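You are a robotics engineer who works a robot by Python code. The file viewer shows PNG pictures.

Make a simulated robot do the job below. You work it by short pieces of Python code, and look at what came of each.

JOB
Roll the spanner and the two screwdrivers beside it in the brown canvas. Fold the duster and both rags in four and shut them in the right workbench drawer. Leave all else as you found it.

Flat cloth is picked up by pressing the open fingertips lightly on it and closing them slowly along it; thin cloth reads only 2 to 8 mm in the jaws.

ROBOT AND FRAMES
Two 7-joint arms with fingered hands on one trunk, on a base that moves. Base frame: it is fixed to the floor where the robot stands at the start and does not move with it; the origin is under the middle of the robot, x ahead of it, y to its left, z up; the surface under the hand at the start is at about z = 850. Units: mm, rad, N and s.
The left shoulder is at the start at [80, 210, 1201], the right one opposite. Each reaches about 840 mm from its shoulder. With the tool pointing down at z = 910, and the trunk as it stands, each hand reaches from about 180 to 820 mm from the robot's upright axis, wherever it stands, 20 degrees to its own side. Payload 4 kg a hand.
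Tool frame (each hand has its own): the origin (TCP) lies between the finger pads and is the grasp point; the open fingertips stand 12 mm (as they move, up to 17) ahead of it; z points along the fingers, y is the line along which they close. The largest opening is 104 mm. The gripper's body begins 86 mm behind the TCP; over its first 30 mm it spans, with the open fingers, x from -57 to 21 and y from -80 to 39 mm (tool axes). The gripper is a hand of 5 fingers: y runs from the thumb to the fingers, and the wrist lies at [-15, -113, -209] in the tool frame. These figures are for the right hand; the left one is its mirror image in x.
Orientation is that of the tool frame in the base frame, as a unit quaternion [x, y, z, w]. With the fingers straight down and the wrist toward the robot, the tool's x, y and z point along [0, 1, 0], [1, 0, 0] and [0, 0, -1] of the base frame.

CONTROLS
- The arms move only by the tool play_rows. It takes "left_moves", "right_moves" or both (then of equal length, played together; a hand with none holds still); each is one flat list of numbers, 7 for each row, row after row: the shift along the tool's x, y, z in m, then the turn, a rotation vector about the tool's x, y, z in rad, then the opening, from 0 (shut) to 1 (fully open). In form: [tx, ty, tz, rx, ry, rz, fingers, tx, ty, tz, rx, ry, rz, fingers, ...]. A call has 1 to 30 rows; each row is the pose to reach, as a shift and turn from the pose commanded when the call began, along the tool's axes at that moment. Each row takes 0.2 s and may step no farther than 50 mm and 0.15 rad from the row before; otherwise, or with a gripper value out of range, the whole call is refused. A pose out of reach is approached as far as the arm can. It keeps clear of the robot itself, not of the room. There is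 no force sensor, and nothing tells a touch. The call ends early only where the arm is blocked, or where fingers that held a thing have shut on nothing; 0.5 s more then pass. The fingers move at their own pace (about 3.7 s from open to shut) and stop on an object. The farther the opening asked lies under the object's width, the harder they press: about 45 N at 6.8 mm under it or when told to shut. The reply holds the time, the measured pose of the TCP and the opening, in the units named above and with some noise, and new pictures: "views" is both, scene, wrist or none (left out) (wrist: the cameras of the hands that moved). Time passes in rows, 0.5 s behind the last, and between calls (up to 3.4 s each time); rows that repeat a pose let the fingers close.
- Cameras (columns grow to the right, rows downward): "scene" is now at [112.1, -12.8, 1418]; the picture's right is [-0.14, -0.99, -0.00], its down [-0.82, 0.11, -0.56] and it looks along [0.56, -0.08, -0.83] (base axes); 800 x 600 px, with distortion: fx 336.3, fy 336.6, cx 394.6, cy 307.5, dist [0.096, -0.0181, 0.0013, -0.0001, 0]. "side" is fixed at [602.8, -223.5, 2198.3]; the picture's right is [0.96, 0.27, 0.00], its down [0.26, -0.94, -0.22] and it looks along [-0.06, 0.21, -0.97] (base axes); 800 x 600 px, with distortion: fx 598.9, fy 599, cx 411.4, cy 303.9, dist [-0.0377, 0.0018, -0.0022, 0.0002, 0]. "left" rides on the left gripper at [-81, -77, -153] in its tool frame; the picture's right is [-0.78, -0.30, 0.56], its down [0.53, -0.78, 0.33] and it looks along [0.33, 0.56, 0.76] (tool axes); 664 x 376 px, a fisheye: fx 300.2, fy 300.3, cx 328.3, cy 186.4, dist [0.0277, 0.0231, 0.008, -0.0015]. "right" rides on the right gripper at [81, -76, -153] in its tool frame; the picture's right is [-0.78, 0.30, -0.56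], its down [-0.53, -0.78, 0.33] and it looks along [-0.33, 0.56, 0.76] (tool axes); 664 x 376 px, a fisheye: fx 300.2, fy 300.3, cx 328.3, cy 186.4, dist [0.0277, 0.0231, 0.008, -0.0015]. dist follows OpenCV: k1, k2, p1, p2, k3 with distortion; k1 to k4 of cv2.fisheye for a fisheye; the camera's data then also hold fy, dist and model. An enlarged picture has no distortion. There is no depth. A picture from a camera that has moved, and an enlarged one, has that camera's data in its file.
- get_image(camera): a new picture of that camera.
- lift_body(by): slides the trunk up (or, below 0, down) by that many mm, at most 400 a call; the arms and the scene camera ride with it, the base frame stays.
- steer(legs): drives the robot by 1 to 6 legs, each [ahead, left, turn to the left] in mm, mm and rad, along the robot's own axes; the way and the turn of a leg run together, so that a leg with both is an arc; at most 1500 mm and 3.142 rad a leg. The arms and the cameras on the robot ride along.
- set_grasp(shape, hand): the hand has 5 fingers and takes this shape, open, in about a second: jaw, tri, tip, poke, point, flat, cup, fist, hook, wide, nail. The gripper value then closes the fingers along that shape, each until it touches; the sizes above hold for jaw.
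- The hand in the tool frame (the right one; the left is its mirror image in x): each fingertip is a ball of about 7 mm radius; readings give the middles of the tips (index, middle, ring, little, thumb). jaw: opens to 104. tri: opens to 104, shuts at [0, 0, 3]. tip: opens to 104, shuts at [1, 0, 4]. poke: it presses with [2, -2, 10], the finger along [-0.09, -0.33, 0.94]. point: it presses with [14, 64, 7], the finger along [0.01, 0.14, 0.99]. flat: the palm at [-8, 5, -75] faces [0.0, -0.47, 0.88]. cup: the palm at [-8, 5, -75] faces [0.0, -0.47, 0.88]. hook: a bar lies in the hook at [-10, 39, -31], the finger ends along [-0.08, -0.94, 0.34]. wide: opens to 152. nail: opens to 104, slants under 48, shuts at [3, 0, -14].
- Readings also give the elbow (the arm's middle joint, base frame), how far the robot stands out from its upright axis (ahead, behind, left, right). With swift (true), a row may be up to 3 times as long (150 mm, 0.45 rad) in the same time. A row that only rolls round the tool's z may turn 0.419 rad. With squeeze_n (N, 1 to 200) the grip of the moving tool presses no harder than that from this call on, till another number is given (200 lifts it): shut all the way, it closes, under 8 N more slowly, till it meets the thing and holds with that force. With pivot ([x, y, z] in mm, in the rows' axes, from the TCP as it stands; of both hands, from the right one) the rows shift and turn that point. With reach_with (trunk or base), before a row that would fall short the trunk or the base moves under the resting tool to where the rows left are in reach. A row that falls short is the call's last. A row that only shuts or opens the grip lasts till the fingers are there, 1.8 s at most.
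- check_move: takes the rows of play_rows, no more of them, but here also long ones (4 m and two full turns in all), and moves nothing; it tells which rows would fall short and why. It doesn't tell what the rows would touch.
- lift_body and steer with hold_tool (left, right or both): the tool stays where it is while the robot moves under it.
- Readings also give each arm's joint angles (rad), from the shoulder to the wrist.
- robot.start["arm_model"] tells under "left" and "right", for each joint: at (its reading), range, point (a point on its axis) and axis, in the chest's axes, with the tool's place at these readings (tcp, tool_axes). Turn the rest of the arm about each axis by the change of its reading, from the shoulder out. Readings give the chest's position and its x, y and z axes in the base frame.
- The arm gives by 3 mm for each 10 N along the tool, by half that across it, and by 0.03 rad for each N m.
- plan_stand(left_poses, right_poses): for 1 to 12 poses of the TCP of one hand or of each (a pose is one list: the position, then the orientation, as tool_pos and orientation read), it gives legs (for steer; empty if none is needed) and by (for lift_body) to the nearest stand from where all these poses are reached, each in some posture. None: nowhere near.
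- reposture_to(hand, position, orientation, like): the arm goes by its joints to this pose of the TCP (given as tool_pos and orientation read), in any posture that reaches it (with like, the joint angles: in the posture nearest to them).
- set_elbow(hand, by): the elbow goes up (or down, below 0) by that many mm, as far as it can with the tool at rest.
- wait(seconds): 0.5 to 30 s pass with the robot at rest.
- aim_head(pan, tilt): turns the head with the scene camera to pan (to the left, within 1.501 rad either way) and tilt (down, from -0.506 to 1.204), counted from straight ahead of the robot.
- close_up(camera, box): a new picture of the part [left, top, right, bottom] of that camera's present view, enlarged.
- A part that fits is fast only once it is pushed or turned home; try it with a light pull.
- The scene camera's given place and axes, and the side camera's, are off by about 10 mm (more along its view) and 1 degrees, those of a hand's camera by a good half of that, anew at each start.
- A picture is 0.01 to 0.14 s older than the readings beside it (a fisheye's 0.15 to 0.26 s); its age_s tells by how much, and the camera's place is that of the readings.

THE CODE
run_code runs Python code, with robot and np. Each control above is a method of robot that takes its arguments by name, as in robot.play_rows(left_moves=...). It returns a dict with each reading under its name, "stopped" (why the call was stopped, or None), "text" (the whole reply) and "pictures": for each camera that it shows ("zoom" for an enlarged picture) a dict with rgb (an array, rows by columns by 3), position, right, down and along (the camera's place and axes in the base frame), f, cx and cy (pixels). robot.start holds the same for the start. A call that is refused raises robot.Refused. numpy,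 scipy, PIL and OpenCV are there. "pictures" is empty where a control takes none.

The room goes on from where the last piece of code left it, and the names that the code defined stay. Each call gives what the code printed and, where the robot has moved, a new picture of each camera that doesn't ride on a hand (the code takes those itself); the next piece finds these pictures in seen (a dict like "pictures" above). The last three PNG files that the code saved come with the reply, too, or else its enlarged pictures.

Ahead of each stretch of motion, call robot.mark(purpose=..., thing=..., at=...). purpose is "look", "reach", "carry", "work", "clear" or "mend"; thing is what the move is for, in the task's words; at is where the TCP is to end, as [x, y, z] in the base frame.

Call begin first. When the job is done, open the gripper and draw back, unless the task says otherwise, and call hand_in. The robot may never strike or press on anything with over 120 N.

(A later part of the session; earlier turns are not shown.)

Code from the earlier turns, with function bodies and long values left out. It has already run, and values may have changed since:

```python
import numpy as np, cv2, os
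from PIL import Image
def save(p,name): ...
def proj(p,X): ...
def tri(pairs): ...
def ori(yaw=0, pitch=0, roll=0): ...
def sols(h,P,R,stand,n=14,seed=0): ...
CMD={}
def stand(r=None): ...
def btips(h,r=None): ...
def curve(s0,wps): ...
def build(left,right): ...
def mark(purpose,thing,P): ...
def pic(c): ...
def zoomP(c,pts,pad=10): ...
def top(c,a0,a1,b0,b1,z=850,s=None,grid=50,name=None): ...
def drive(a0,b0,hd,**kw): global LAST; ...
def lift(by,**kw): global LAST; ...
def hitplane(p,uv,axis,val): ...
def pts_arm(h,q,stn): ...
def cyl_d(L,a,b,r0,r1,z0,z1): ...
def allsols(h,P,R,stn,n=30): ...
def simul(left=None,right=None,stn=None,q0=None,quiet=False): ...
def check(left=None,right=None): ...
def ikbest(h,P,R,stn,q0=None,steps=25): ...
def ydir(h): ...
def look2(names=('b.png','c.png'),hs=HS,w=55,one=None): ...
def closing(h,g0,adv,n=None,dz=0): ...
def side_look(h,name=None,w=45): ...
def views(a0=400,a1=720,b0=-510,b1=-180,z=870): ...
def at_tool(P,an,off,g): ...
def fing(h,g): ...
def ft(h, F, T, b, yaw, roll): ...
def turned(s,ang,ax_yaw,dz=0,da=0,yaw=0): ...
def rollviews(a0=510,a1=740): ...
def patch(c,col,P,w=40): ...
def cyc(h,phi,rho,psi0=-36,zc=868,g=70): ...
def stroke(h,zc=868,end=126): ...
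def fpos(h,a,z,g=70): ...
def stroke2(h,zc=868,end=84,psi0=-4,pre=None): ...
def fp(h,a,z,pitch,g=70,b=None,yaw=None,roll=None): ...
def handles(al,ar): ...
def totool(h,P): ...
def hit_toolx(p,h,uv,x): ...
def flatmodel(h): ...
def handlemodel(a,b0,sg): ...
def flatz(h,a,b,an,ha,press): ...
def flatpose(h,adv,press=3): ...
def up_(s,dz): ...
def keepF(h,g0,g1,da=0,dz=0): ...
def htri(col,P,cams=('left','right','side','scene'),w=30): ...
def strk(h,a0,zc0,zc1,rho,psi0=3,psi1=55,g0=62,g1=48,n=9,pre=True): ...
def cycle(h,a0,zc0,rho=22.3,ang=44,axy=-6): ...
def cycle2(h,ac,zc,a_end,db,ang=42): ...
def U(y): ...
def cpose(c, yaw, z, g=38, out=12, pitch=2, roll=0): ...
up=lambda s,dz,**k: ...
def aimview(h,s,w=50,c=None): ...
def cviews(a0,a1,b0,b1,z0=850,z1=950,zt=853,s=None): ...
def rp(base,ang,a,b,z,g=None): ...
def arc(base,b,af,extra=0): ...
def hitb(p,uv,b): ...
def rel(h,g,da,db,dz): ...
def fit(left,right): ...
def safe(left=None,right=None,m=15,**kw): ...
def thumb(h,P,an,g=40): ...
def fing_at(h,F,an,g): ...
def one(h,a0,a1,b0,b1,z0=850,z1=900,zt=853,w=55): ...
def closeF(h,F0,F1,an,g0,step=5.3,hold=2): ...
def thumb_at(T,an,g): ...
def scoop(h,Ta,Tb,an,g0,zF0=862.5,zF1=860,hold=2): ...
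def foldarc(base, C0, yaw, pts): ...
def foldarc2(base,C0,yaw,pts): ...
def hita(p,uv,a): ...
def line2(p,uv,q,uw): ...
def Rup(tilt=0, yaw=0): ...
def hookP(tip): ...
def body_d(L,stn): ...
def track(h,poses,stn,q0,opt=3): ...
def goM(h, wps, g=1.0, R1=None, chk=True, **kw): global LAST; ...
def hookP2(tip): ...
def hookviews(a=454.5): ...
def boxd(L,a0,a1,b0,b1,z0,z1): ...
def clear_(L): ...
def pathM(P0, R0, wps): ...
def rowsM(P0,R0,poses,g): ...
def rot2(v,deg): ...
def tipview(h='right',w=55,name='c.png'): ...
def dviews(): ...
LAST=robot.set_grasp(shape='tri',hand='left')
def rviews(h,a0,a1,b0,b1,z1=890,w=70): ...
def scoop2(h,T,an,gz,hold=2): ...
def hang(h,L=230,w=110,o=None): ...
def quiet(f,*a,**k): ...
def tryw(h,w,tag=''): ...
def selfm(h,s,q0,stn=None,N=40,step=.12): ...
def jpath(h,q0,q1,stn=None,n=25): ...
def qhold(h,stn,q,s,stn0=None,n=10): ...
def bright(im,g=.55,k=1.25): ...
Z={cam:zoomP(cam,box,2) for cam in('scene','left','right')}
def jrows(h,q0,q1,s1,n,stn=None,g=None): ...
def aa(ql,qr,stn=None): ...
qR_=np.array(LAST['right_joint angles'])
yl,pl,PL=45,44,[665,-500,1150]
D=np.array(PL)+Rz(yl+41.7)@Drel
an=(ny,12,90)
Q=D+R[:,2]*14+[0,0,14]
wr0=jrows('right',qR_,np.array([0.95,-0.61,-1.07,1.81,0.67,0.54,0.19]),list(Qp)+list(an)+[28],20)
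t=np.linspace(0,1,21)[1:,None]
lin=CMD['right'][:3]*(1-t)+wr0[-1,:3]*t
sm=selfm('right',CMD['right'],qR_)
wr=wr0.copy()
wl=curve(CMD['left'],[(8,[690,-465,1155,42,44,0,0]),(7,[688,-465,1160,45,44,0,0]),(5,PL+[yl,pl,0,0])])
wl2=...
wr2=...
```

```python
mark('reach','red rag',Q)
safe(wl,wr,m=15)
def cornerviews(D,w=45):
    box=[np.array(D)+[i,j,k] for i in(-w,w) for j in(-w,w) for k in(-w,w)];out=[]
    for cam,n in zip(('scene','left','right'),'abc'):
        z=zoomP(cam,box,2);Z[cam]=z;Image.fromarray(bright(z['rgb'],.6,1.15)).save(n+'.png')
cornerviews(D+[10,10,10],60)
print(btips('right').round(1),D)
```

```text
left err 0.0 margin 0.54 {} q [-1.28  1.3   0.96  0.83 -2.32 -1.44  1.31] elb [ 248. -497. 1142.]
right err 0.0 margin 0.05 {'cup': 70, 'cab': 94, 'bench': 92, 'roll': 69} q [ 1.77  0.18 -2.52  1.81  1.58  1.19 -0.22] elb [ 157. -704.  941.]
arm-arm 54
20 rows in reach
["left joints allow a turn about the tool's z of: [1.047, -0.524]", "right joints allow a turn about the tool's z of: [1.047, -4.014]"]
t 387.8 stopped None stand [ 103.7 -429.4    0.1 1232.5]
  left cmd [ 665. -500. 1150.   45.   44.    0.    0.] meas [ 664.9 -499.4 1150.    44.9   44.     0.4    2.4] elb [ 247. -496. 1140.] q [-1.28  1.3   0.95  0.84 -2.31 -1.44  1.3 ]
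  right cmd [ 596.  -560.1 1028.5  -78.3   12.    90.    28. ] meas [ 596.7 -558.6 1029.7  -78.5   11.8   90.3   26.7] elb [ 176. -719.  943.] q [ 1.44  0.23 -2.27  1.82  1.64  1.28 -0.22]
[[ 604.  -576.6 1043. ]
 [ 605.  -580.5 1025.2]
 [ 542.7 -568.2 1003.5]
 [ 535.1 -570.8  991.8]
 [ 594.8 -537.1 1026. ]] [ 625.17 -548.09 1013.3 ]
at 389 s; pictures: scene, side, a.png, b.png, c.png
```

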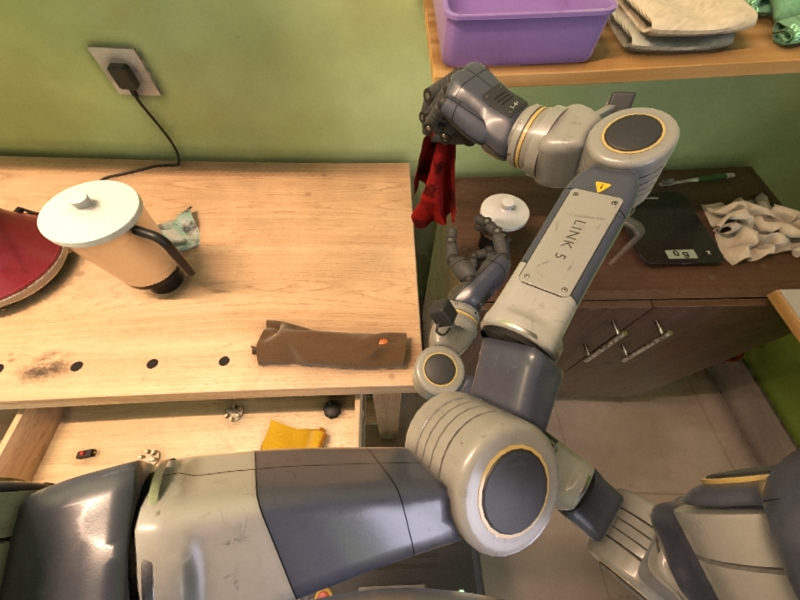

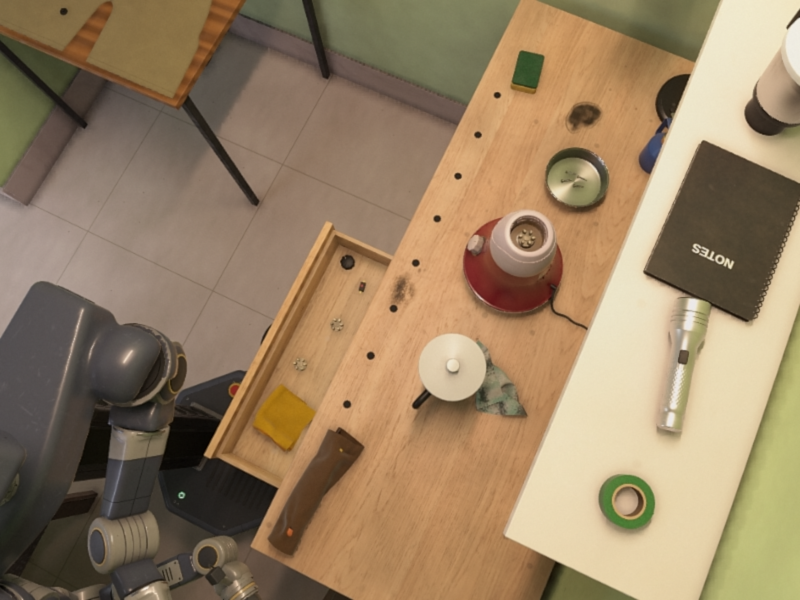

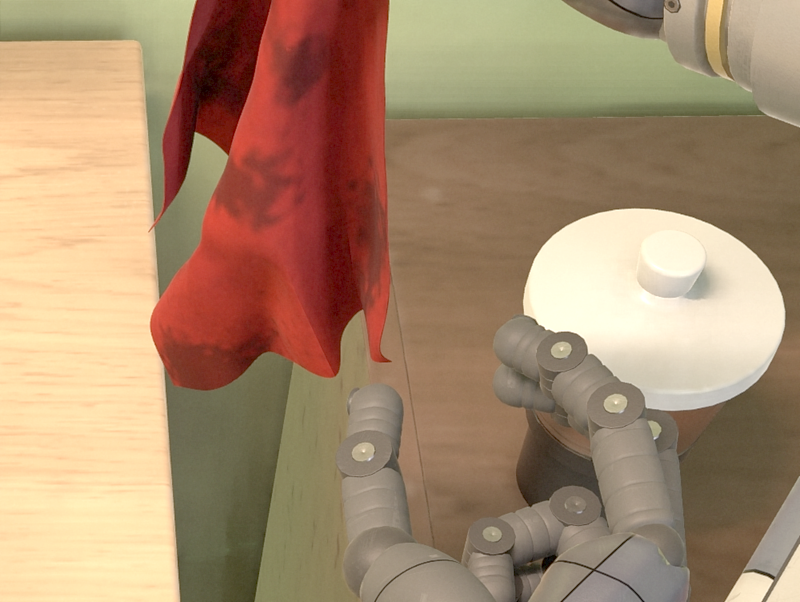

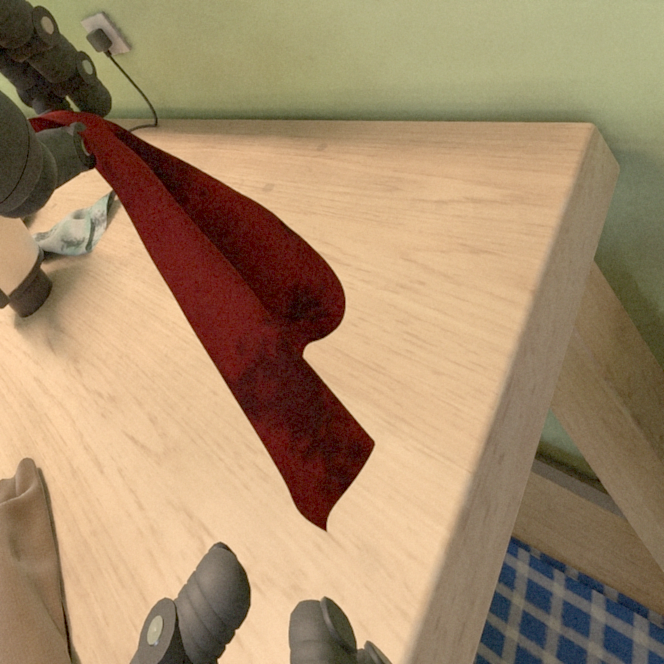

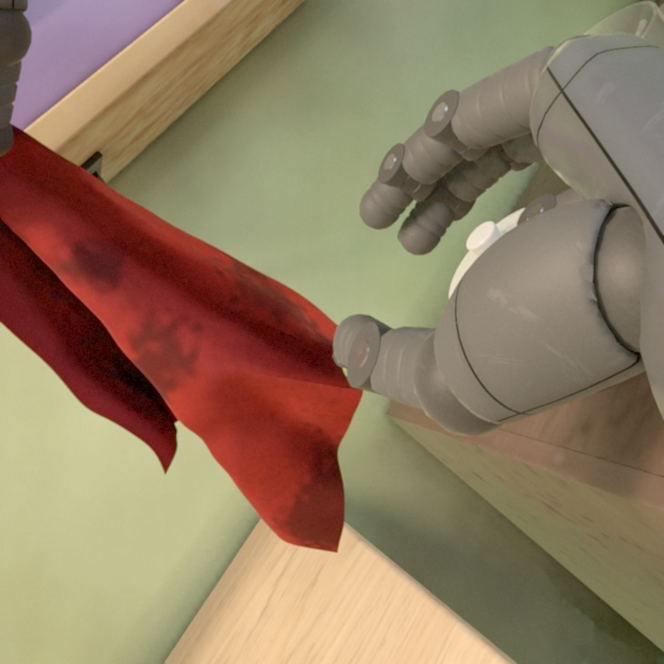

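```python
S_,L_,R_=Z['scene'],Z['left'],Z['right']
print('D',tri([(S_,(390,362)),(L_,(327,532))]),'kink',tri([(S_,(371,355)),(L_,(298,512))]),'f1',tri([(S_,(363,310)),(L_,(374,443))]))
print('edge mid',tri([(S_,(372,330)),(L_,(280,472))]),tri([(S_,(380,240)),(L_,(222,378))]))
print('2nd pleat',tri([(S_,(335,377)),(R_,(361,391))]))
T=btips('right')[[0,1,4]];print(proj(S_,T).round(),proj(L_,T).round())
print('thumb seen',tri([(S_,(376,410)),(L_,(221,577))]),'index seen',tri([(S_,(520,343)),(L_,(318,628))]),T.round(1))
```

```text
D (array([ 626.7, -546.2, 1011.5]), [0.3, 0.3]) kink (array([ 625. , -539.3, 1016.5]), [0.3, 0.3]) f1 (array([ 659.6, -542.5, 1001.7]), [0.9, 0.9])
edge mid (array([ 628.2, -537.5, 1026.2]), [2.2, 2.2]) (array([ 633. , -534.4, 1060.4]), [4.4, 4.4])
2nd pleat (array([ 627. , -530.3, 1004.6]), [0.2, 0.2])
[[520. 341.]
 [519. 381.]
 [379. 407.]] [[326. 650.]
 [383. 705.]
 [227. 590.]]
thumb seen (array([ 594.8, -535.3, 1026.3]), [1.4, 1.4]) index seen (array([ 604.5, -575.4, 1043.5]), [1.9, 1.9]) [[ 604.  -576.6 1043. ]
 [ 605.  -580.5 1025.2]
 [ 594.8 -537.1 1026. ]]
at 389 s; pictures: none, as the robot has not moved
```

```python
anR=(-80,10,90)
safe(right=[(2,thumb_at([618,-535,1025],anR,28)),(3,thumb_at([640,-535,1025],anR,28))],m=15)
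cornerviews([635,-540,1025],45)
print(btips('right').round(1))
```

```text
left err 0 margin 0.55 {} q [-1.28  1.3   0.95  0.84 -2.31 -1.44  1.3 ] elb [ 247. -496. 1140.]
right err 0.0 margin 0.35 {'bench': 89, 'roll': 55} q [ 1.51 -0.04 -2.06  1.69  1.5   1.   -0.24] elb [ 164. -638.  933.]
arm-arm 50
5 rows in reach
["right joints allow a turn about the tool's z of: [1.396, -4.014]"]
t 389.8 stopped None stand [ 103.7 -428.9    0.1 1232.5]
  left cmd [ 665. -500. 1150.   45.   44.    0.    0.] meas [ 665.  -499.1 1150.1   44.9   44.     0.4    2.4] elb [ 247. -496. 1140.] q [-1.28  1.3   0.95  0.84 -2.31 -1.44  1.3 ]
  right cmd [ 641.1 -556.3 1028.7  -80.    10.    90.    28. ] meas [ 642.3 -553.7 1029.6  -80.1    9.8   90.    26.7] elb [ 163. -631.  933.] q [ 1.5  -0.06 -2.05  1.69  1.49  1.   -0.25]
[[ 649.2 -572.4 1042.2]
 [ 649.9 -575.7 1024.3]
 [ 587.8 -560.9 1003.7]
 [ 580.  -562.9  992.1]
 [ 641.  -532.  1026.7]]
at 390 s; pictures: scene, side, a.png, b.png, c.png
```

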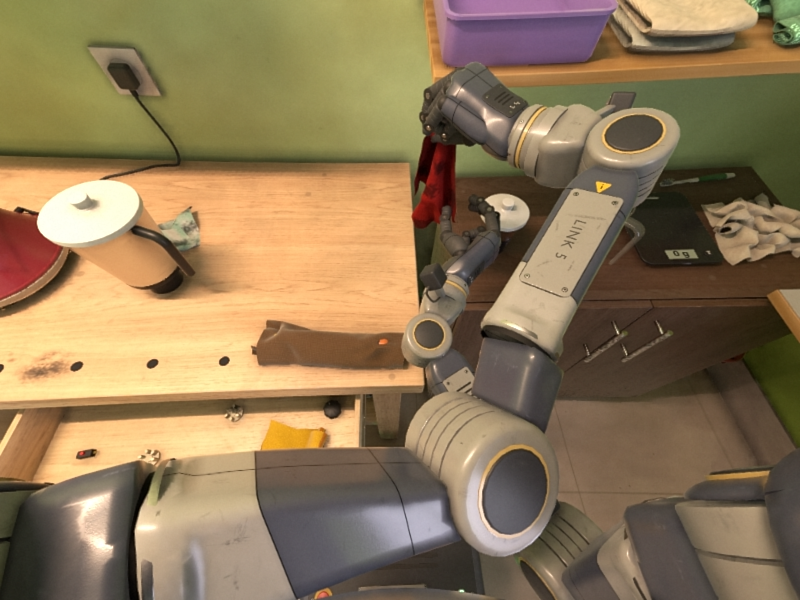

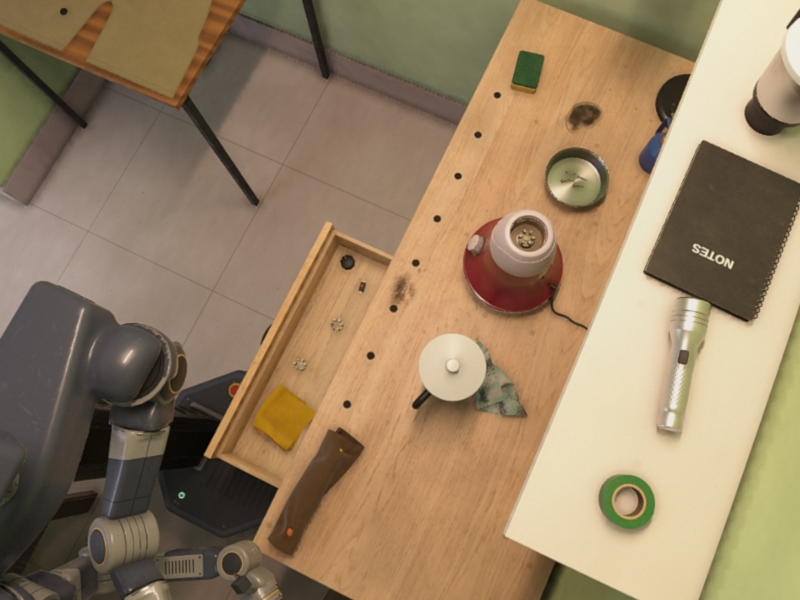

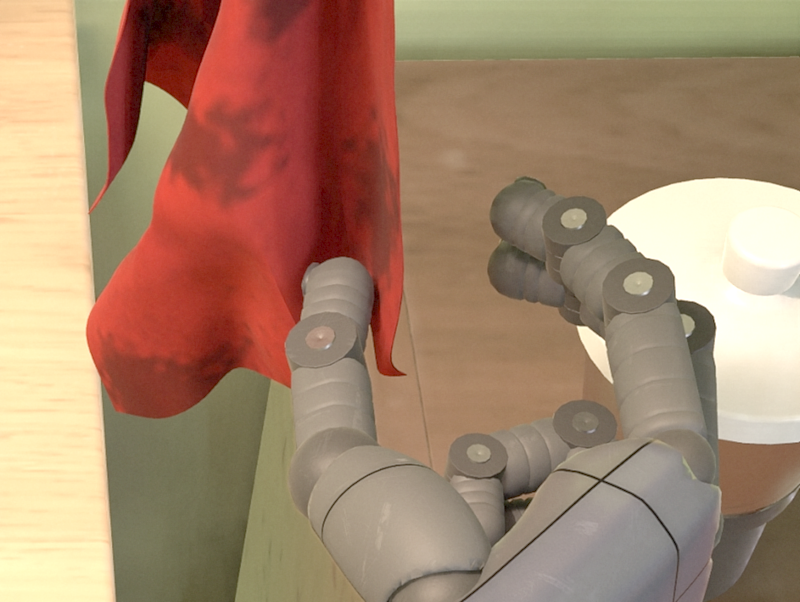

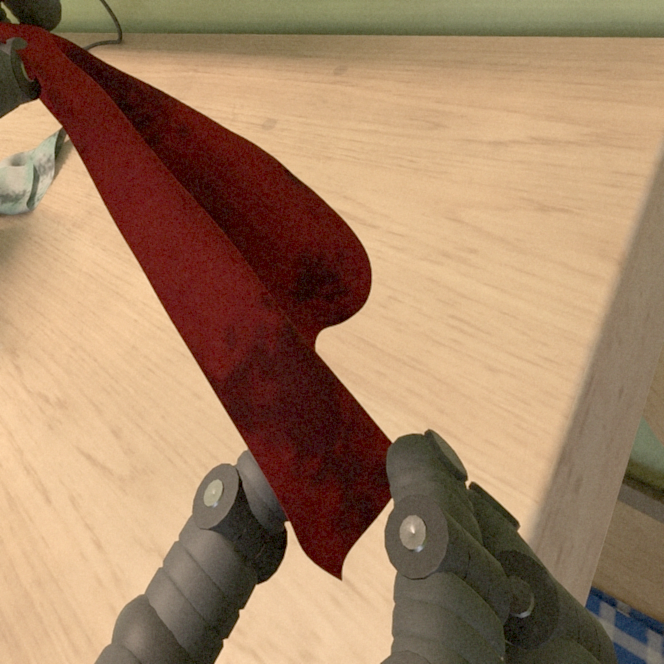

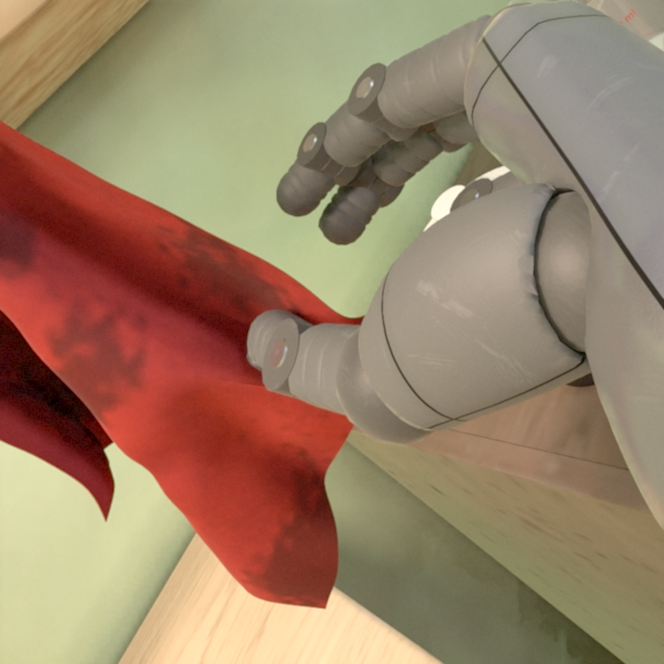

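```python
S_,L_,R_=Z['scene'],Z['left'],Z['right']
print('D',tri([(S_,(406,375)),(L_,(341,578))]),'kink',tri([(S_,(381,373)),(L_,(305,557))]))
for uv in [(286,520),(262,475),(240,432),(200,360)]: print(hitb(L_,uv,-541),hitb(L_,uv,-537))
print(hitb(L_,(392,440),-544))
```

```text
D (array([ 625.7, -547.2, 1014.5]), [0.7, 0.7]) kink (array([ 623.5, -540.4, 1017.9]), [0.8, 0.8])
[ 626.2 -541.  1030.4] [ 626.8 -537.  1025.1]
[ 628.8 -541.  1043.3] [ 629.5 -537.  1038.5]
[ 631.4 -541.  1055.4] [ 632.2 -537.  1050.8]
[ 635.2 -541.  1076. ] [ 636.1 -537.  1072.1]
[ 659.7 -544.  1014.1]
at 390 s; pictures: none, as the robot has not moved
```

```python
rows=[]
for g_ in (22.7,17.4,12.1,6.8,2,0,0):
    s=thumb_at([640,-536.5,1025],anR,max(g_,3));s[6]=g_;rows.append(s)
safe(right=np.array(rows),m=15,squeeze_n=8)
cornerviews([635,-540,1025],45)
print(btips('right').round(1),LAST['right_fingertips'])
```

```text
left err 0 margin 0.55 {} q [-1.28  1.3   0.95  0.84 -2.31 -1.44  1.3 ] elb [ 247. -496. 1140.]
right err 0.0 margin 0.37 {'bench': 86, 'roll': 51} q [ 1.49 -0.06 -2.06  1.67  1.48  1.02 -0.23] elb [ 164. -631.  933.]
arm-arm 49
7 rows in reach
["right joints allow a turn about the tool's z of: [1.396, -3.84]"]
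t 392.8 stopped None stand [ 103.7 -429.     0.1 1232.5]
  left cmd [ 665. -500. 1150.   45.   44.    0.    0.] meas [ 664.9 -499.3 1150.1   44.9   44.     0.4    2.4] elb [ 247. -496. 1140.] q [-1.28  1.3   0.95  0.84 -2.31 -1.44  1.3 ]
  right cmd [ 639.  -545.7 1026.6  -80.    10.    90.     0. ] meas [ 640.  -544.3 1027.9  -80.2    9.8   90.     0. ] elb [ 163. -625.  933.] q [ 1.49 -0.08 -2.05  1.68  1.46  1.01 -0.24]
[[ 644.4 -544.  1037.3]
 [ 645.1 -546.8 1021.1]
 [ 578.5 -551.4 1002.1]
 [ 573.4 -554.4  990.2]
 [ 642.7 -535.3 1028.7]] [[9.2, 2.1, 4.4], [-7.3, 2.1, 4.6], [-24.8, -7.8, -61.8], [-36.9, -7.7, -67.3], [2.2, -8.1, 4.2]]
at 393 s; pictures: scene, side, a.png, b.png, c.png
```

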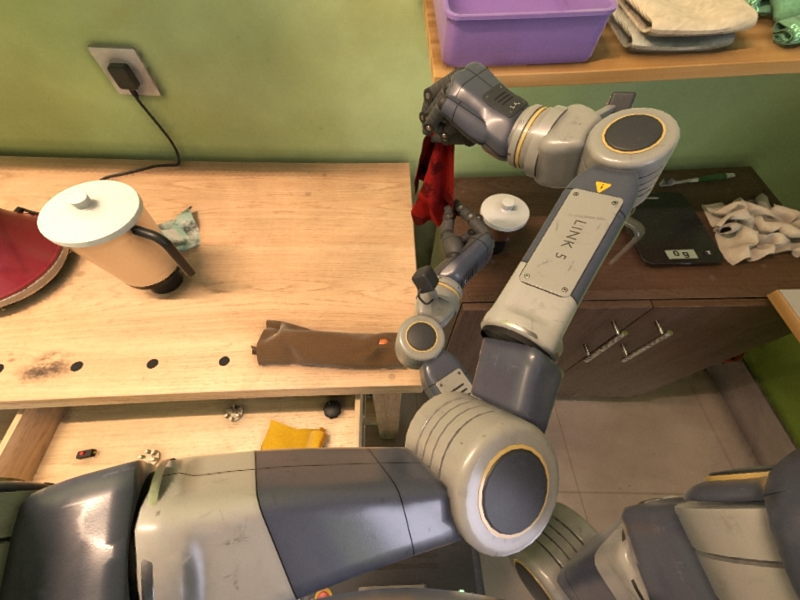

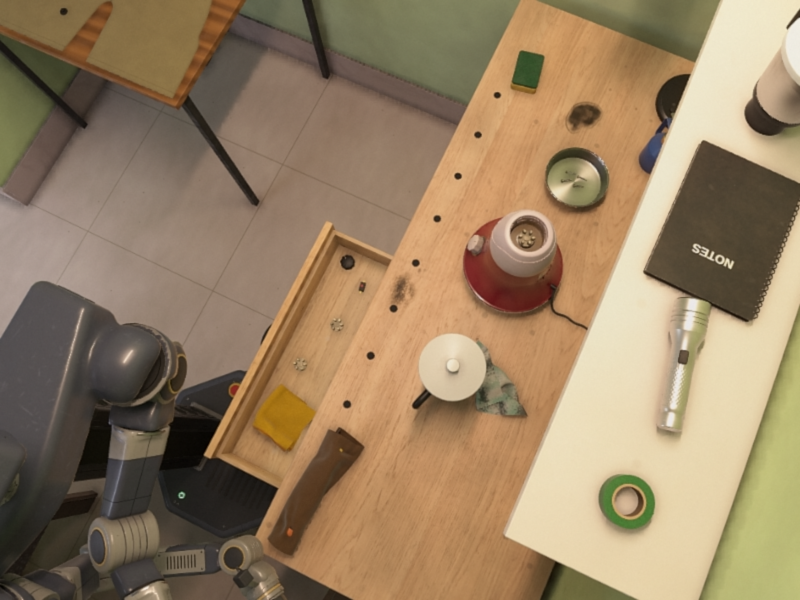

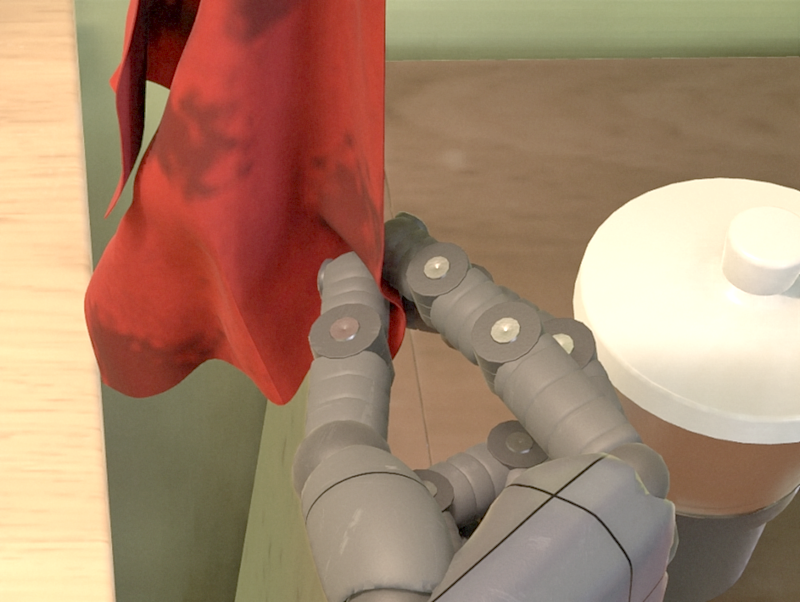

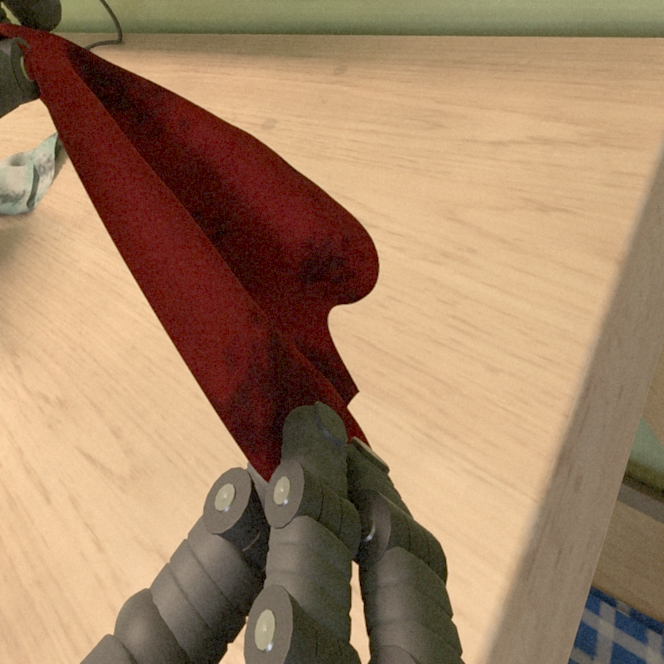

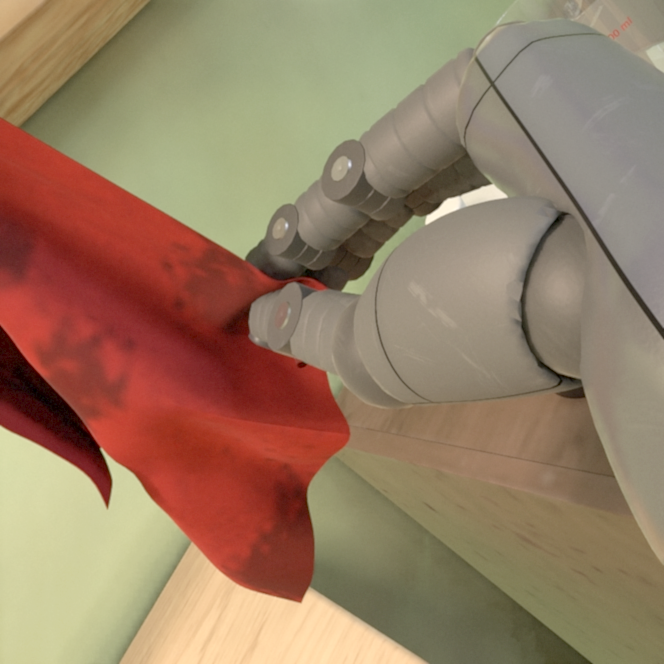

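```python
qL=np.array(LAST['left_joint angles']);qR_=np.array(LAST['right_joint angles'])
EL=[680,-345,1050,-28,42,0,0];ER=[680,-471,1050,30,42,0,0]
for h,E in (('left',EL),('right',ER)):
    print(h,[(x[0],x[1].tolist(),x[2].tolist()) for x in sols(h,E[:3],ori(*E[3:6]),stand(),n=20)[:5]])
def spread(wr,wl,d=122):
    out=wl.copy()
    for i in range(len(wl)):
        v=wl[i,:3]-wr[i,:3];n=np.linalg.norm(v);f=min(1,(i+1)/3,1);dd=d if i<len(wl)-3 else d+(126-d)*(i-len(wl)+4)/3
        out[i,:3]=wr[i,:3]+v/n*dd
    return out
N=18
for mid in ([680,-520,1030,-30,38,48,0],[690,-535,1030,-25,30,45,0],[690,-540,1020,-10,35,50,0],[700,-520,1030,-35,45,55,0]):
    wr=curve(CMD['right'],[(9,mid),(9,ER)]);wl=spread(wr,curve(CMD['left'],[(9,[700,-430,1115,8,45,0,0]),(9,EL)]))
    print(mid);simul(wl,wr)
    try: check(wl,wr)
    except Exception as e: print(e)
```

```text
left [(0.7, [-0.89, 0.55, 1.1, 1.87, 0.49, -1.13, -0.89], [262.0, -343.0, 972.0]), (0.7, [-0.87, 0.53, 1.07, 1.87, 0.5, -1.12, -0.87], [261.0, -338.0, 969.0]), (0.7, [-0.78, 0.46, 0.94, 1.87, 0.52, -1.08, -0.8], [258.0, -317.0, 959.0]), (0.7, [-1.04, 0.94, 1.52, 1.87, 0.33, -1.29, -1.29], [287.0, -436.0, 1056.0]), (0.7, [-0.85, 0.51, 1.03, 1.87, 0.51, -1.11, -0.85], [260.0, -332.0, 966.0])]
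right [(0.72, [0.73, 0.59, -1.14, 1.84, 0.44, -0.67, 0.15], [289.0, -759.0, 980.0]), (0.72, [0.68, 0.54, -1.05, 1.84, 0.46, -0.69, 0.06], [284.0, -742.0, 971.0]), (0.72, [0.47, 0.42, -0.74, 1.84, 0.5, -0.77, -0.14], [272.0, -698.0, 953.0]), (0.72, [0.83, 0.78, -1.36, 1.84, 0.34, -0.59, 0.46], [307.0, -804.0, 1017.0]), (0.72, [0.82, 1.35, -1.81, 1.84, -0.17, -0.54, 1.56], [367.0, -866.0, 1172.0])]
[680, -520, 1030, -30, 38, 48, 0]
left err 0.0 margin 0.36 {'roll': 111} q [-0.88  0.54  1.09  1.87  0.5  -1.12 -0.88] elb [ 261. -341.  970.]
right err 0.339 margin 0.05 {'bench': 93, 'roll': 59} q [ 1.82 -0.1  -2.25  1.95  2.81  0.53 -2.95] elb [ 171. -617.  933.]
arm-arm 7
18 rows in reach
[690, -535, 1030, -25, 30, 45, 0]
left err 0.0 margin 0.35 {'roll': 111} q [-0.87  0.53  1.06  1.87  0.5  -1.12 -0.87] elb [ 261. -337.  968.]
right err 0.339 margin 0.05 {'cup': 114, 'bench': 94, 'roll': 62} q [ 1.82 -0.1  -2.25  1.95  2.81  0.53 -2.95] elb [ 171. -617.  933.]
arm-arm -10
18 rows right hand would fall short: row 7, 8, 9, 10, 11, 12, 13, 14, 15, 16, 17, 18 (row 7: joint 1, 5 at its end (1 is at the shoulder); short by 5.0 mm and 0.087 rad; another posture of the arm reaches the last pose; with reach_with the robot looks for a place from which the rows are in reach)
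left fingertips at the last pose, as now bent (base frame): [[619.0, -456.0, 1051.0], [629.0, -441.0, 1053.0], [596.0, -397.0, 1096.0], [600.0, -385.0, 1100.0], [616.0, -443.0, 1045.0]]
right fingertips at the last pose, as now bent (base frame): [[601.0, -559.0, 1049.0], [607.0, -574.0, 1049.0], [564.0, -609.0, 1094.0], [565.0, -621.0, 1098.0], [597.0, -569.0, 1043.0]]
[690, -540, 1020, -10, 35, 50, 0]
left err 0.0 margin 0.35 {'roll': 110} q [-0.85  0.52  1.04  1.87  0.5  -1.11 -0.85] elb [ 260. -334.  967.]
right err 0.0 margin 0.05 {'cup': 105, 'bench': 94, 'roll': 60} q [ 0.76  1.54 -1.95  1.84  2.81  0.59 -1.21] elb [ 386. -857. 1233.]
arm-arm 9
('step', 'right', np.float64(7.848040953954872), 0.1598200441358658, array([ 663.75, -544.07, 1023.38,  -51.59,   20.94,   75.45,    0.  ]))
[700, -520, 1030, -35, 45, 55, 0]
left err 0.0 margin 0.36 {'roll': 112} q [-0.88  0.54  1.09  1.87  0.49 -1.12 -0.88] elb [ 261. -341.  971.]
right err 0.339 margin 0.05 {'cup': 119, 'bench': 89, 'roll': 56} q [ 1.82 -0.1  -2.25  1.95  2.81  0.53 -2.95] elb [ 171. -617.  933.]
arm-arm 10
18 rows right hand would fall short: row 9, 10, 11, 12, 13, 14, 15, 16, 17, 18 (row 9: joint 1, 5 at its end (1 is at the shoulder); short by 3.0 mm and 0.07 rad; another posture of the arm reaches the last pose; with reach_with the robot looks for a place from which the rows are in reach)
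left fingertips at the last pose, as now bent (base frame): [[619.0, -456.0, 1051.0], [629.0, -441.0, 1053.0], [596.0, -397.0, 1096.0], [600.0, -385.0, 1100.0], [616.0, -443.0, 1045.0]]
right fingertips at the last pose, as now bent (base frame): [[601.0, -559.0, 1049.0], [607.0, -574.0, 1049.0], [564.0, -609.0, 1094.0], [565.0, -621.0, 1098.0], [597.0, -569.0, 1043.0]]
at 393 s; pictures: scene, side
```

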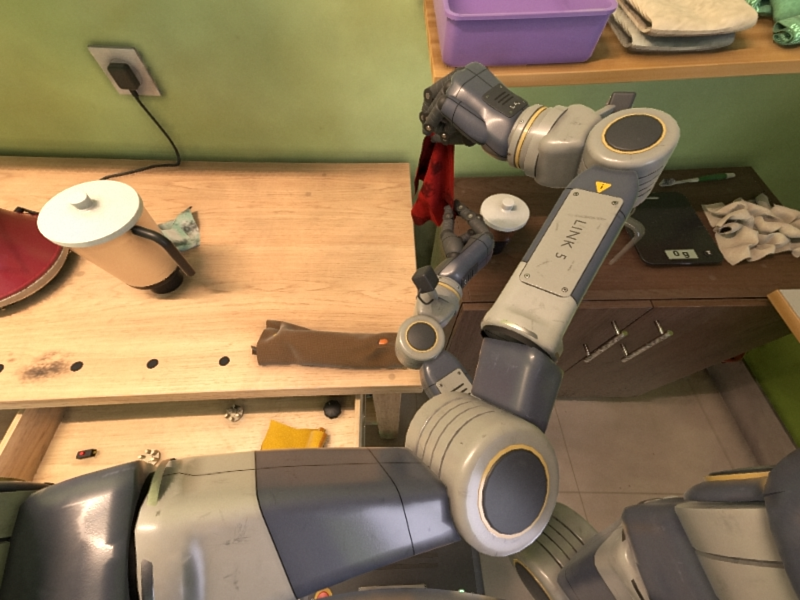

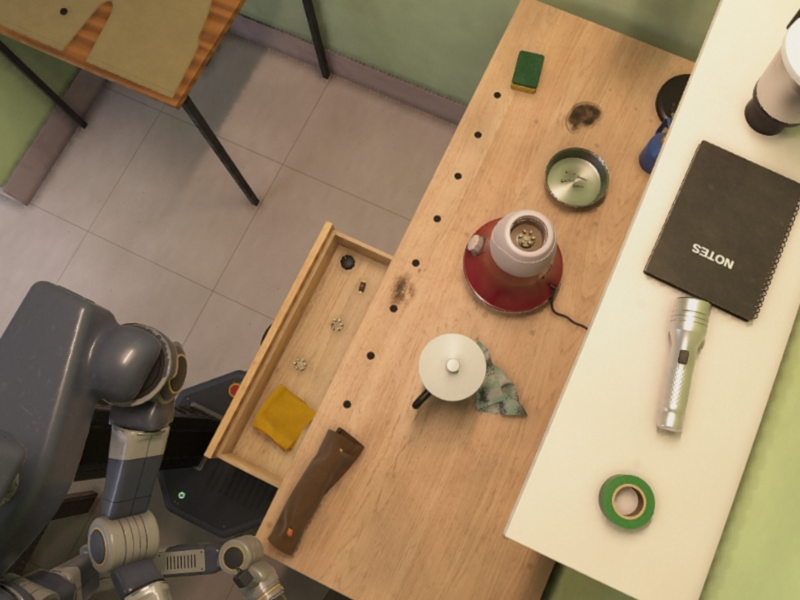

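```python
def pair(qt,N=20,lead=.75):
    wr=jrows('right',qR_,np.array(qt),ER,N);wl=np.zeros((N,7));v0=CMD['left'][:3]-CMD['right'][:3];v1=np.array(EL[:3])-ER[:3]
    for i in range(N):
        t=(i+1)/N;u=min(1,t/lead);u=.5*u+.5*(3*u*u-2*u**3);v=v0*(1-t)+v1*t
        d=np.interp(t,[0,.15,.85,1],[np.linalg.norm(v0),122,122,126]);wl[i,:3]=wr[i,:3]+v/np.linalg.norm(v)*d
        wl[i,3:]=CMD['left'][3:]*(1-u)+np.array(EL[3:])*u
    return wl,wr
for qt in ([0.73,0.59,-1.14,1.84,0.44,-0.67,0.15],[0.83,0.78,-1.36,1.84,0.34,-0.59,0.46],[0.47,0.42,-0.74,1.84,0.5,-0.77,-0.14]):
    wl,wr=pair(qt);print(wr[1::3].round().tolist());simul(wl,wr)
    try: check(wl,wr)
    except Exception as e: print(e)
```

```text
[[644.0, -532.0, 1043.0, -74.0, 16.0, 92.0, 0.0], [648.0, -500.0, 1066.0, -63.0, 29.0, 93.0, 0.0], [646.0, -461.0, 1073.0, -45.0, 44.0, 84.0, 0.0], [644.0, -433.0, 1063.0, -19.0, 53.0, 62.0, 0.0], [650.0, -430.0, 1048.0, 10.0, 53.0, 33.0, 0.0], [665.0, -447.0, 1042.0, 25.0, 47.0, 12.0, 0.0], [680.0, -471.0, 1050.0, 30.0, 42.0, 0.0, 0.0]]
left err 0.0 margin 0.29 {} q [-1.02  0.81  1.41  1.87  0.39 -1.25 -1.16] elb [ 277. -411. 1024.]
right err 0.0 margin 0.36 {'bench': 85, 'roll': 50} q [ 0.78  0.66 -1.23  1.84  0.41 -0.64  0.26] elb [ 296. -777.  992.]
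arm-arm 21
20 rows in reach
[[643.0, -532.0, 1045.0, -74.0, 17.0, 93.0, 0.0], [643.0, -497.0, 1067.0, -62.0, 30.0, 94.0, 0.0], [636.0, -455.0, 1072.0, -43.0, 44.0, 86.0, 0.0], [631.0, -427.0, 1056.0, -14.0, 52.0, 62.0, 0.0], [638.0, -426.0, 1037.0, 13.0, 51.0, 33.0, 0.0], [658.0, -446.0, 1034.0, 26.0, 46.0, 12.0, 0.0], [680.0, -471.0, 1050.0, 30.0, 42.0, -0.0, 0.0]]
left err 0.0 margin 0.27 {} q [-1.02  0.79  1.4   1.87  0.4  -1.24 -1.14] elb [ 276. -407. 1019.]
right err 0.0 margin 0.38 {'bench': 85, 'roll': 49} q [ 0.76  0.62 -1.18  1.84  0.43 -0.65  0.2 ] elb [ 292. -766.  985.]
arm-arm 25
20 rows in reach
[[645.0, -533.0, 1041.0, -75.0, 17.0, 91.0, 0.0], [652.0, -503.0, 1063.0, -63.0, 30.0, 91.0, 0.0], [654.0, -467.0, 1072.0, -47.0, 44.0, 82.0, 0.0], [656.0, -442.0, 1066.0, -21.0, 55.0, 59.0, 0.0], [662.0, -437.0, 1055.0, 9.0, 55.0, 30.0, 0.0], [672.0, -451.0, 1049.0, 25.0, 49.0, 10.0, 0.0], [680.0, -471.0, 1050.0, 30.0, 42.0, -0.0, 0.0]]
left err 0.0 margin 0.31 {} q [-1.02  0.81  1.41  1.87  0.39 -1.24 -1.16] elb [ 277. -411. 1023.]
right err 0.294 margin 0.05 {'bench': 86, 'roll': 51} q [ 1.82 -0.88 -1.52  1.89 -2.74  1.22  1.91] elb [ 219. -408. 1043.]
arm-arm -61
20 rows in reach
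at 393 s; pictures: scene, side
```

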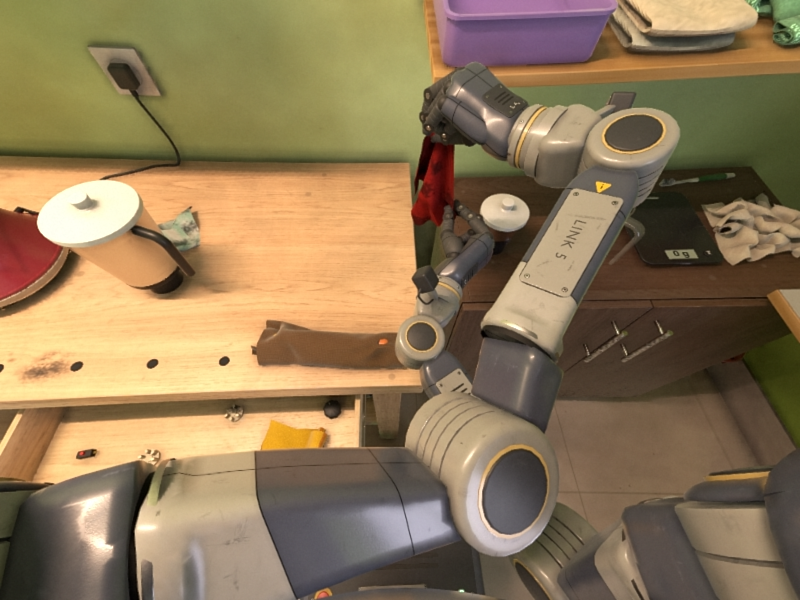

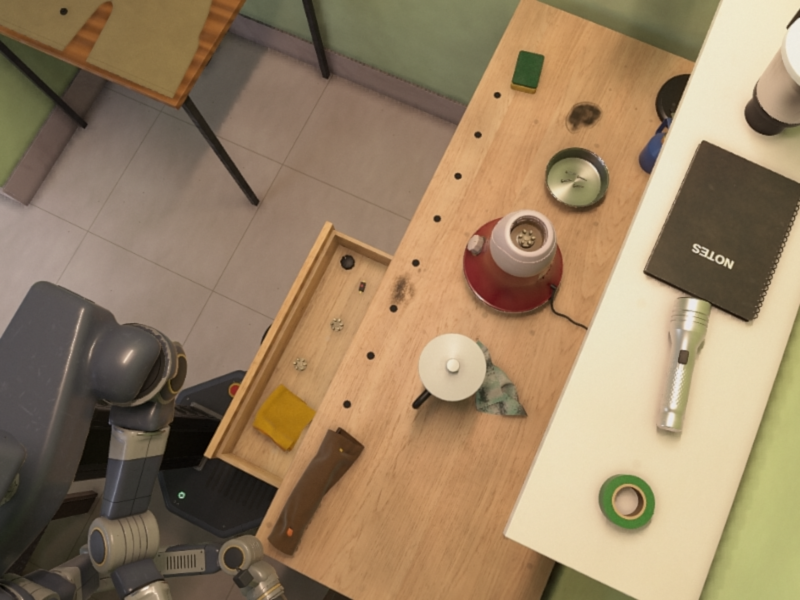

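```python
wl,wr=pair([0.83,0.78,-1.36,1.84,0.34,-0.59,0.46],22)
mark('work','red rag',ER)
safe(wl,wr,m=15)
def hang2(a=680,b0=-520,b1=-290,z0=860,z1=1080,w=50):
    box=[[a+i,j,k] for i in(-w,w) for j in(b0,b1) for k in(z0,z1)]
    for cam in('scene','left','right','side'):
        try: Z[cam]=zoomP(cam,box,2)
        except Exception: print(cam,'none')
    Image.fromarray(bright(Z['scene']['rgb'],.75,1.08)).save('a.png');save(Z['side'],'b.png')
    Image.fromarray(bright(np.hstack([Z['left']['rgb'],Z['right']['rgb']]),.6,1.15)).save('c.png')
hang2()
```

```text
left err 0.0 margin 0.27 {} q [-1.02  0.8   1.4   1.87  0.39 -1.24 -1.14] elb [ 276. -408. 1021.]
right err 0.0 margin 0.38 {'bench': 85, 'roll': 49} q [ 0.76  0.62 -1.18  1.84  0.43 -0.65  0.2 ] elb [ 292. -766.  985.]
arm-arm 29
22 rows in reach
["left joints allow a turn about the tool's z of: [3.665, -1.047]", "right joints allow a turn about the tool's z of: [2.443, -0.524]"]
t 398.5 stopped None stand [ 104.3 -428.5    0.1 1233.2]
  left cmd [ 680. -345. 1050.  -28.   42.    0.    0.] meas [ 680.4 -344.6 1049.8  -28.3   42.     0.2    2.4] elb [ 274. -407. 1019.] q [-1.02  0.78  1.4   1.88  0.4  -1.24 -1.14]
  right cmd [ 680. -471. 1050.   30.   42.   -0.    0.] meas [ 681.2 -469.1 1051.1   29.9   42.3    0.2    0. ] elb [ 293. -766.  985.] q [ 0.74  0.62 -1.18  1.85  0.41 -0.66  0.22]
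at 399 s; pictures: scene, side, a.png, b.png, c.png
```

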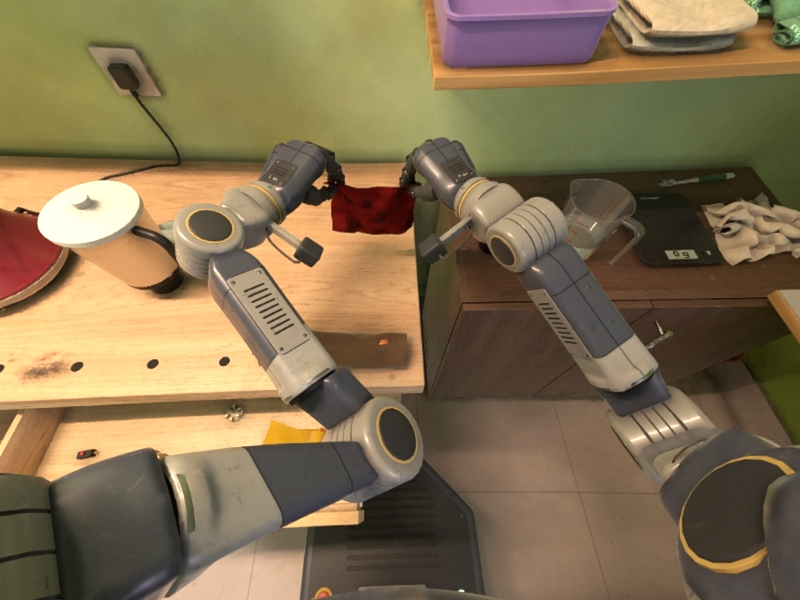

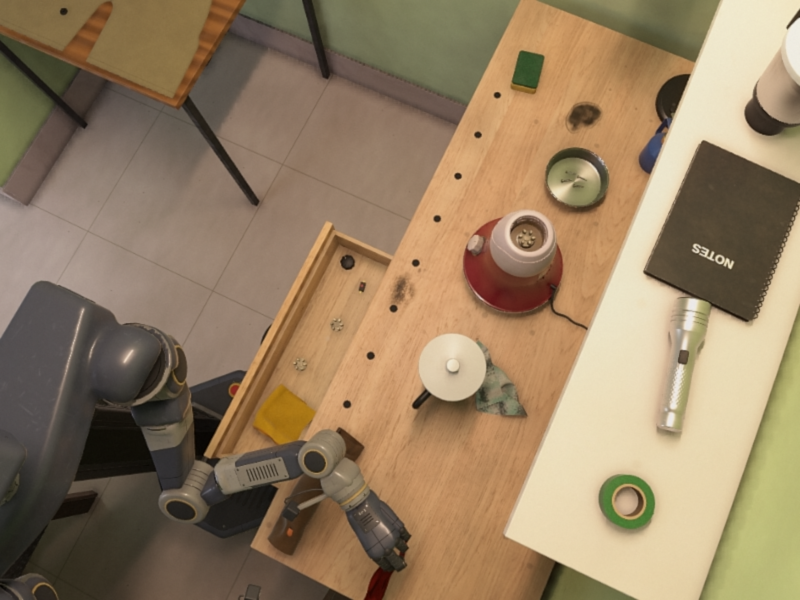

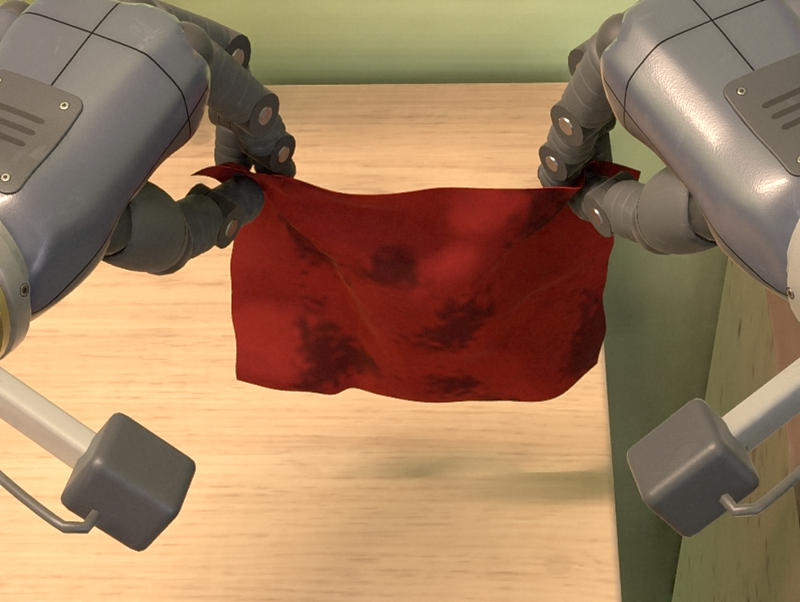

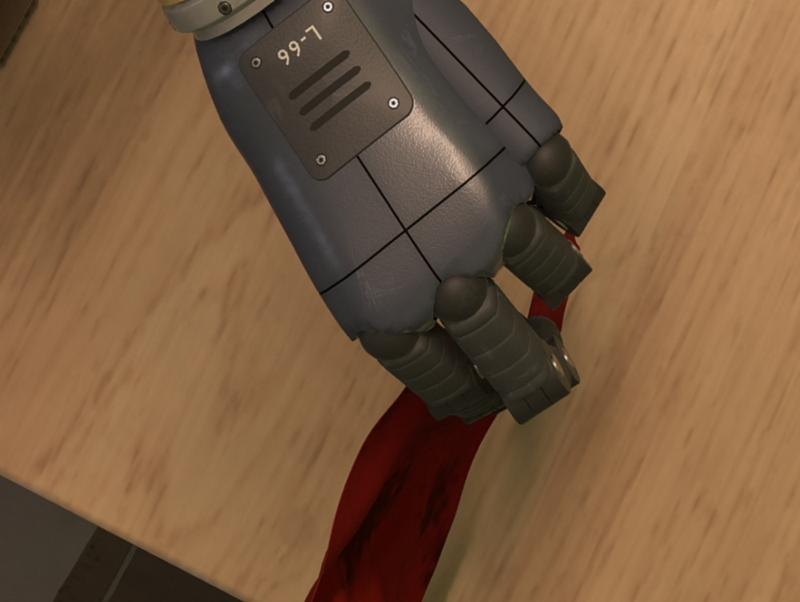

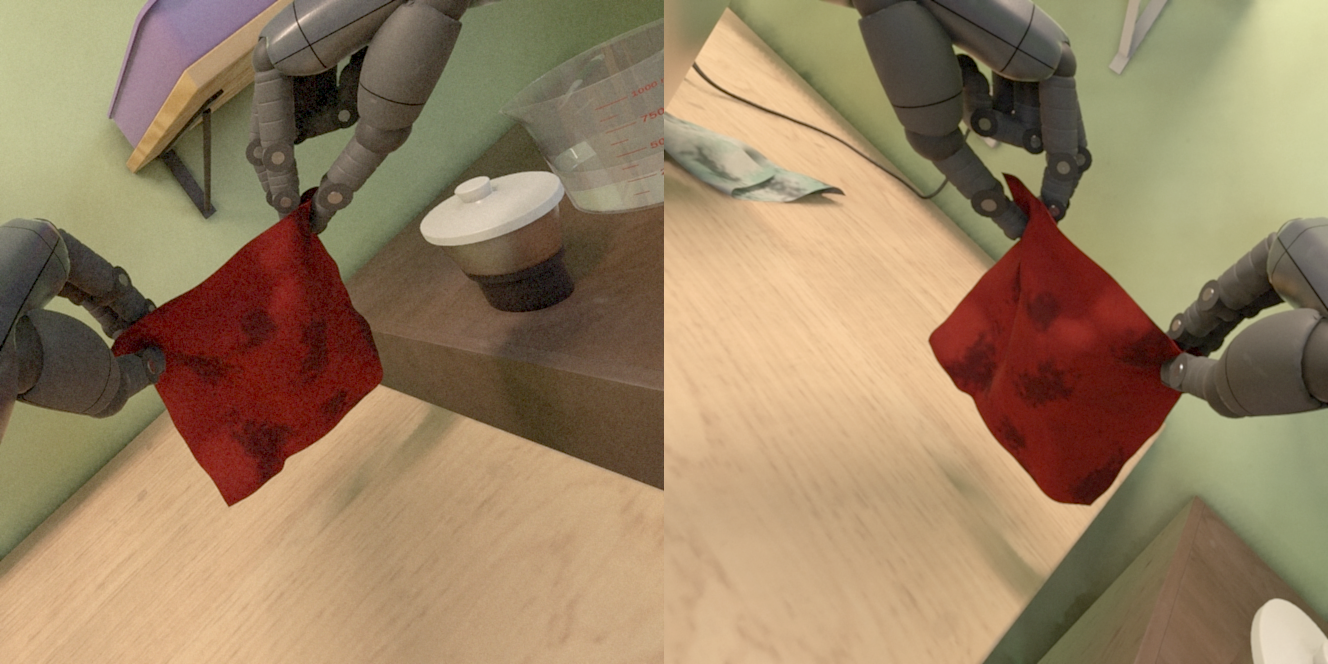

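```python
S_,L_,R_=Z['scene'],Z['left'],Z['right']
print('A',tri([(S_,(238,379)),(L_,(230,505)),(R_,(265,342))]))
print('B',tri([(S_,(191,175)),(L_,(112,352)),(R_,(339,174))]))
print('D',tri([(S_,(640,172)),(L_,(316,187))]))
print('c1',tri([(S_,(548,399)),(R_,(395,503))]),'c2',tri([(S_,(598,360)),(R_,(426,505))]),tri([(S_,(598,360)),(L_,(381,380))]))
box=[[700+i,-470+j,915+k] for i in(-40,40) for j in(-50,50) for k in(-30,40)]
for cam,n in zip(('scene','left','right'),'abc'):
    z=zoomP(cam,box,2);Z[cam+'2']=z;Image.fromarray(bright(z['rgb'],.6,1.15)).save(n+'.png')
```

```text
A (array([ 692.9, -322.7,  930. ]), [0.7, 0.4, 0.7])
B (array([ 663.8, -329.7, 1065.6]), [0.9, 0.7, 0.3])
D (array([ 680.6, -487.5, 1053.2]), [3.1, 3.1])
c1 (array([ 729.9, -462.4,  876.8]), [2.2, 2.2]) c2 (array([ 722.1, -482.8,  907.1]), [1.0, 1.0]) (array([ 751.3, -487.8,  866.6]), [7.3, 7.3])
at 399 s; pictures: a.png, b.png, c.png
```

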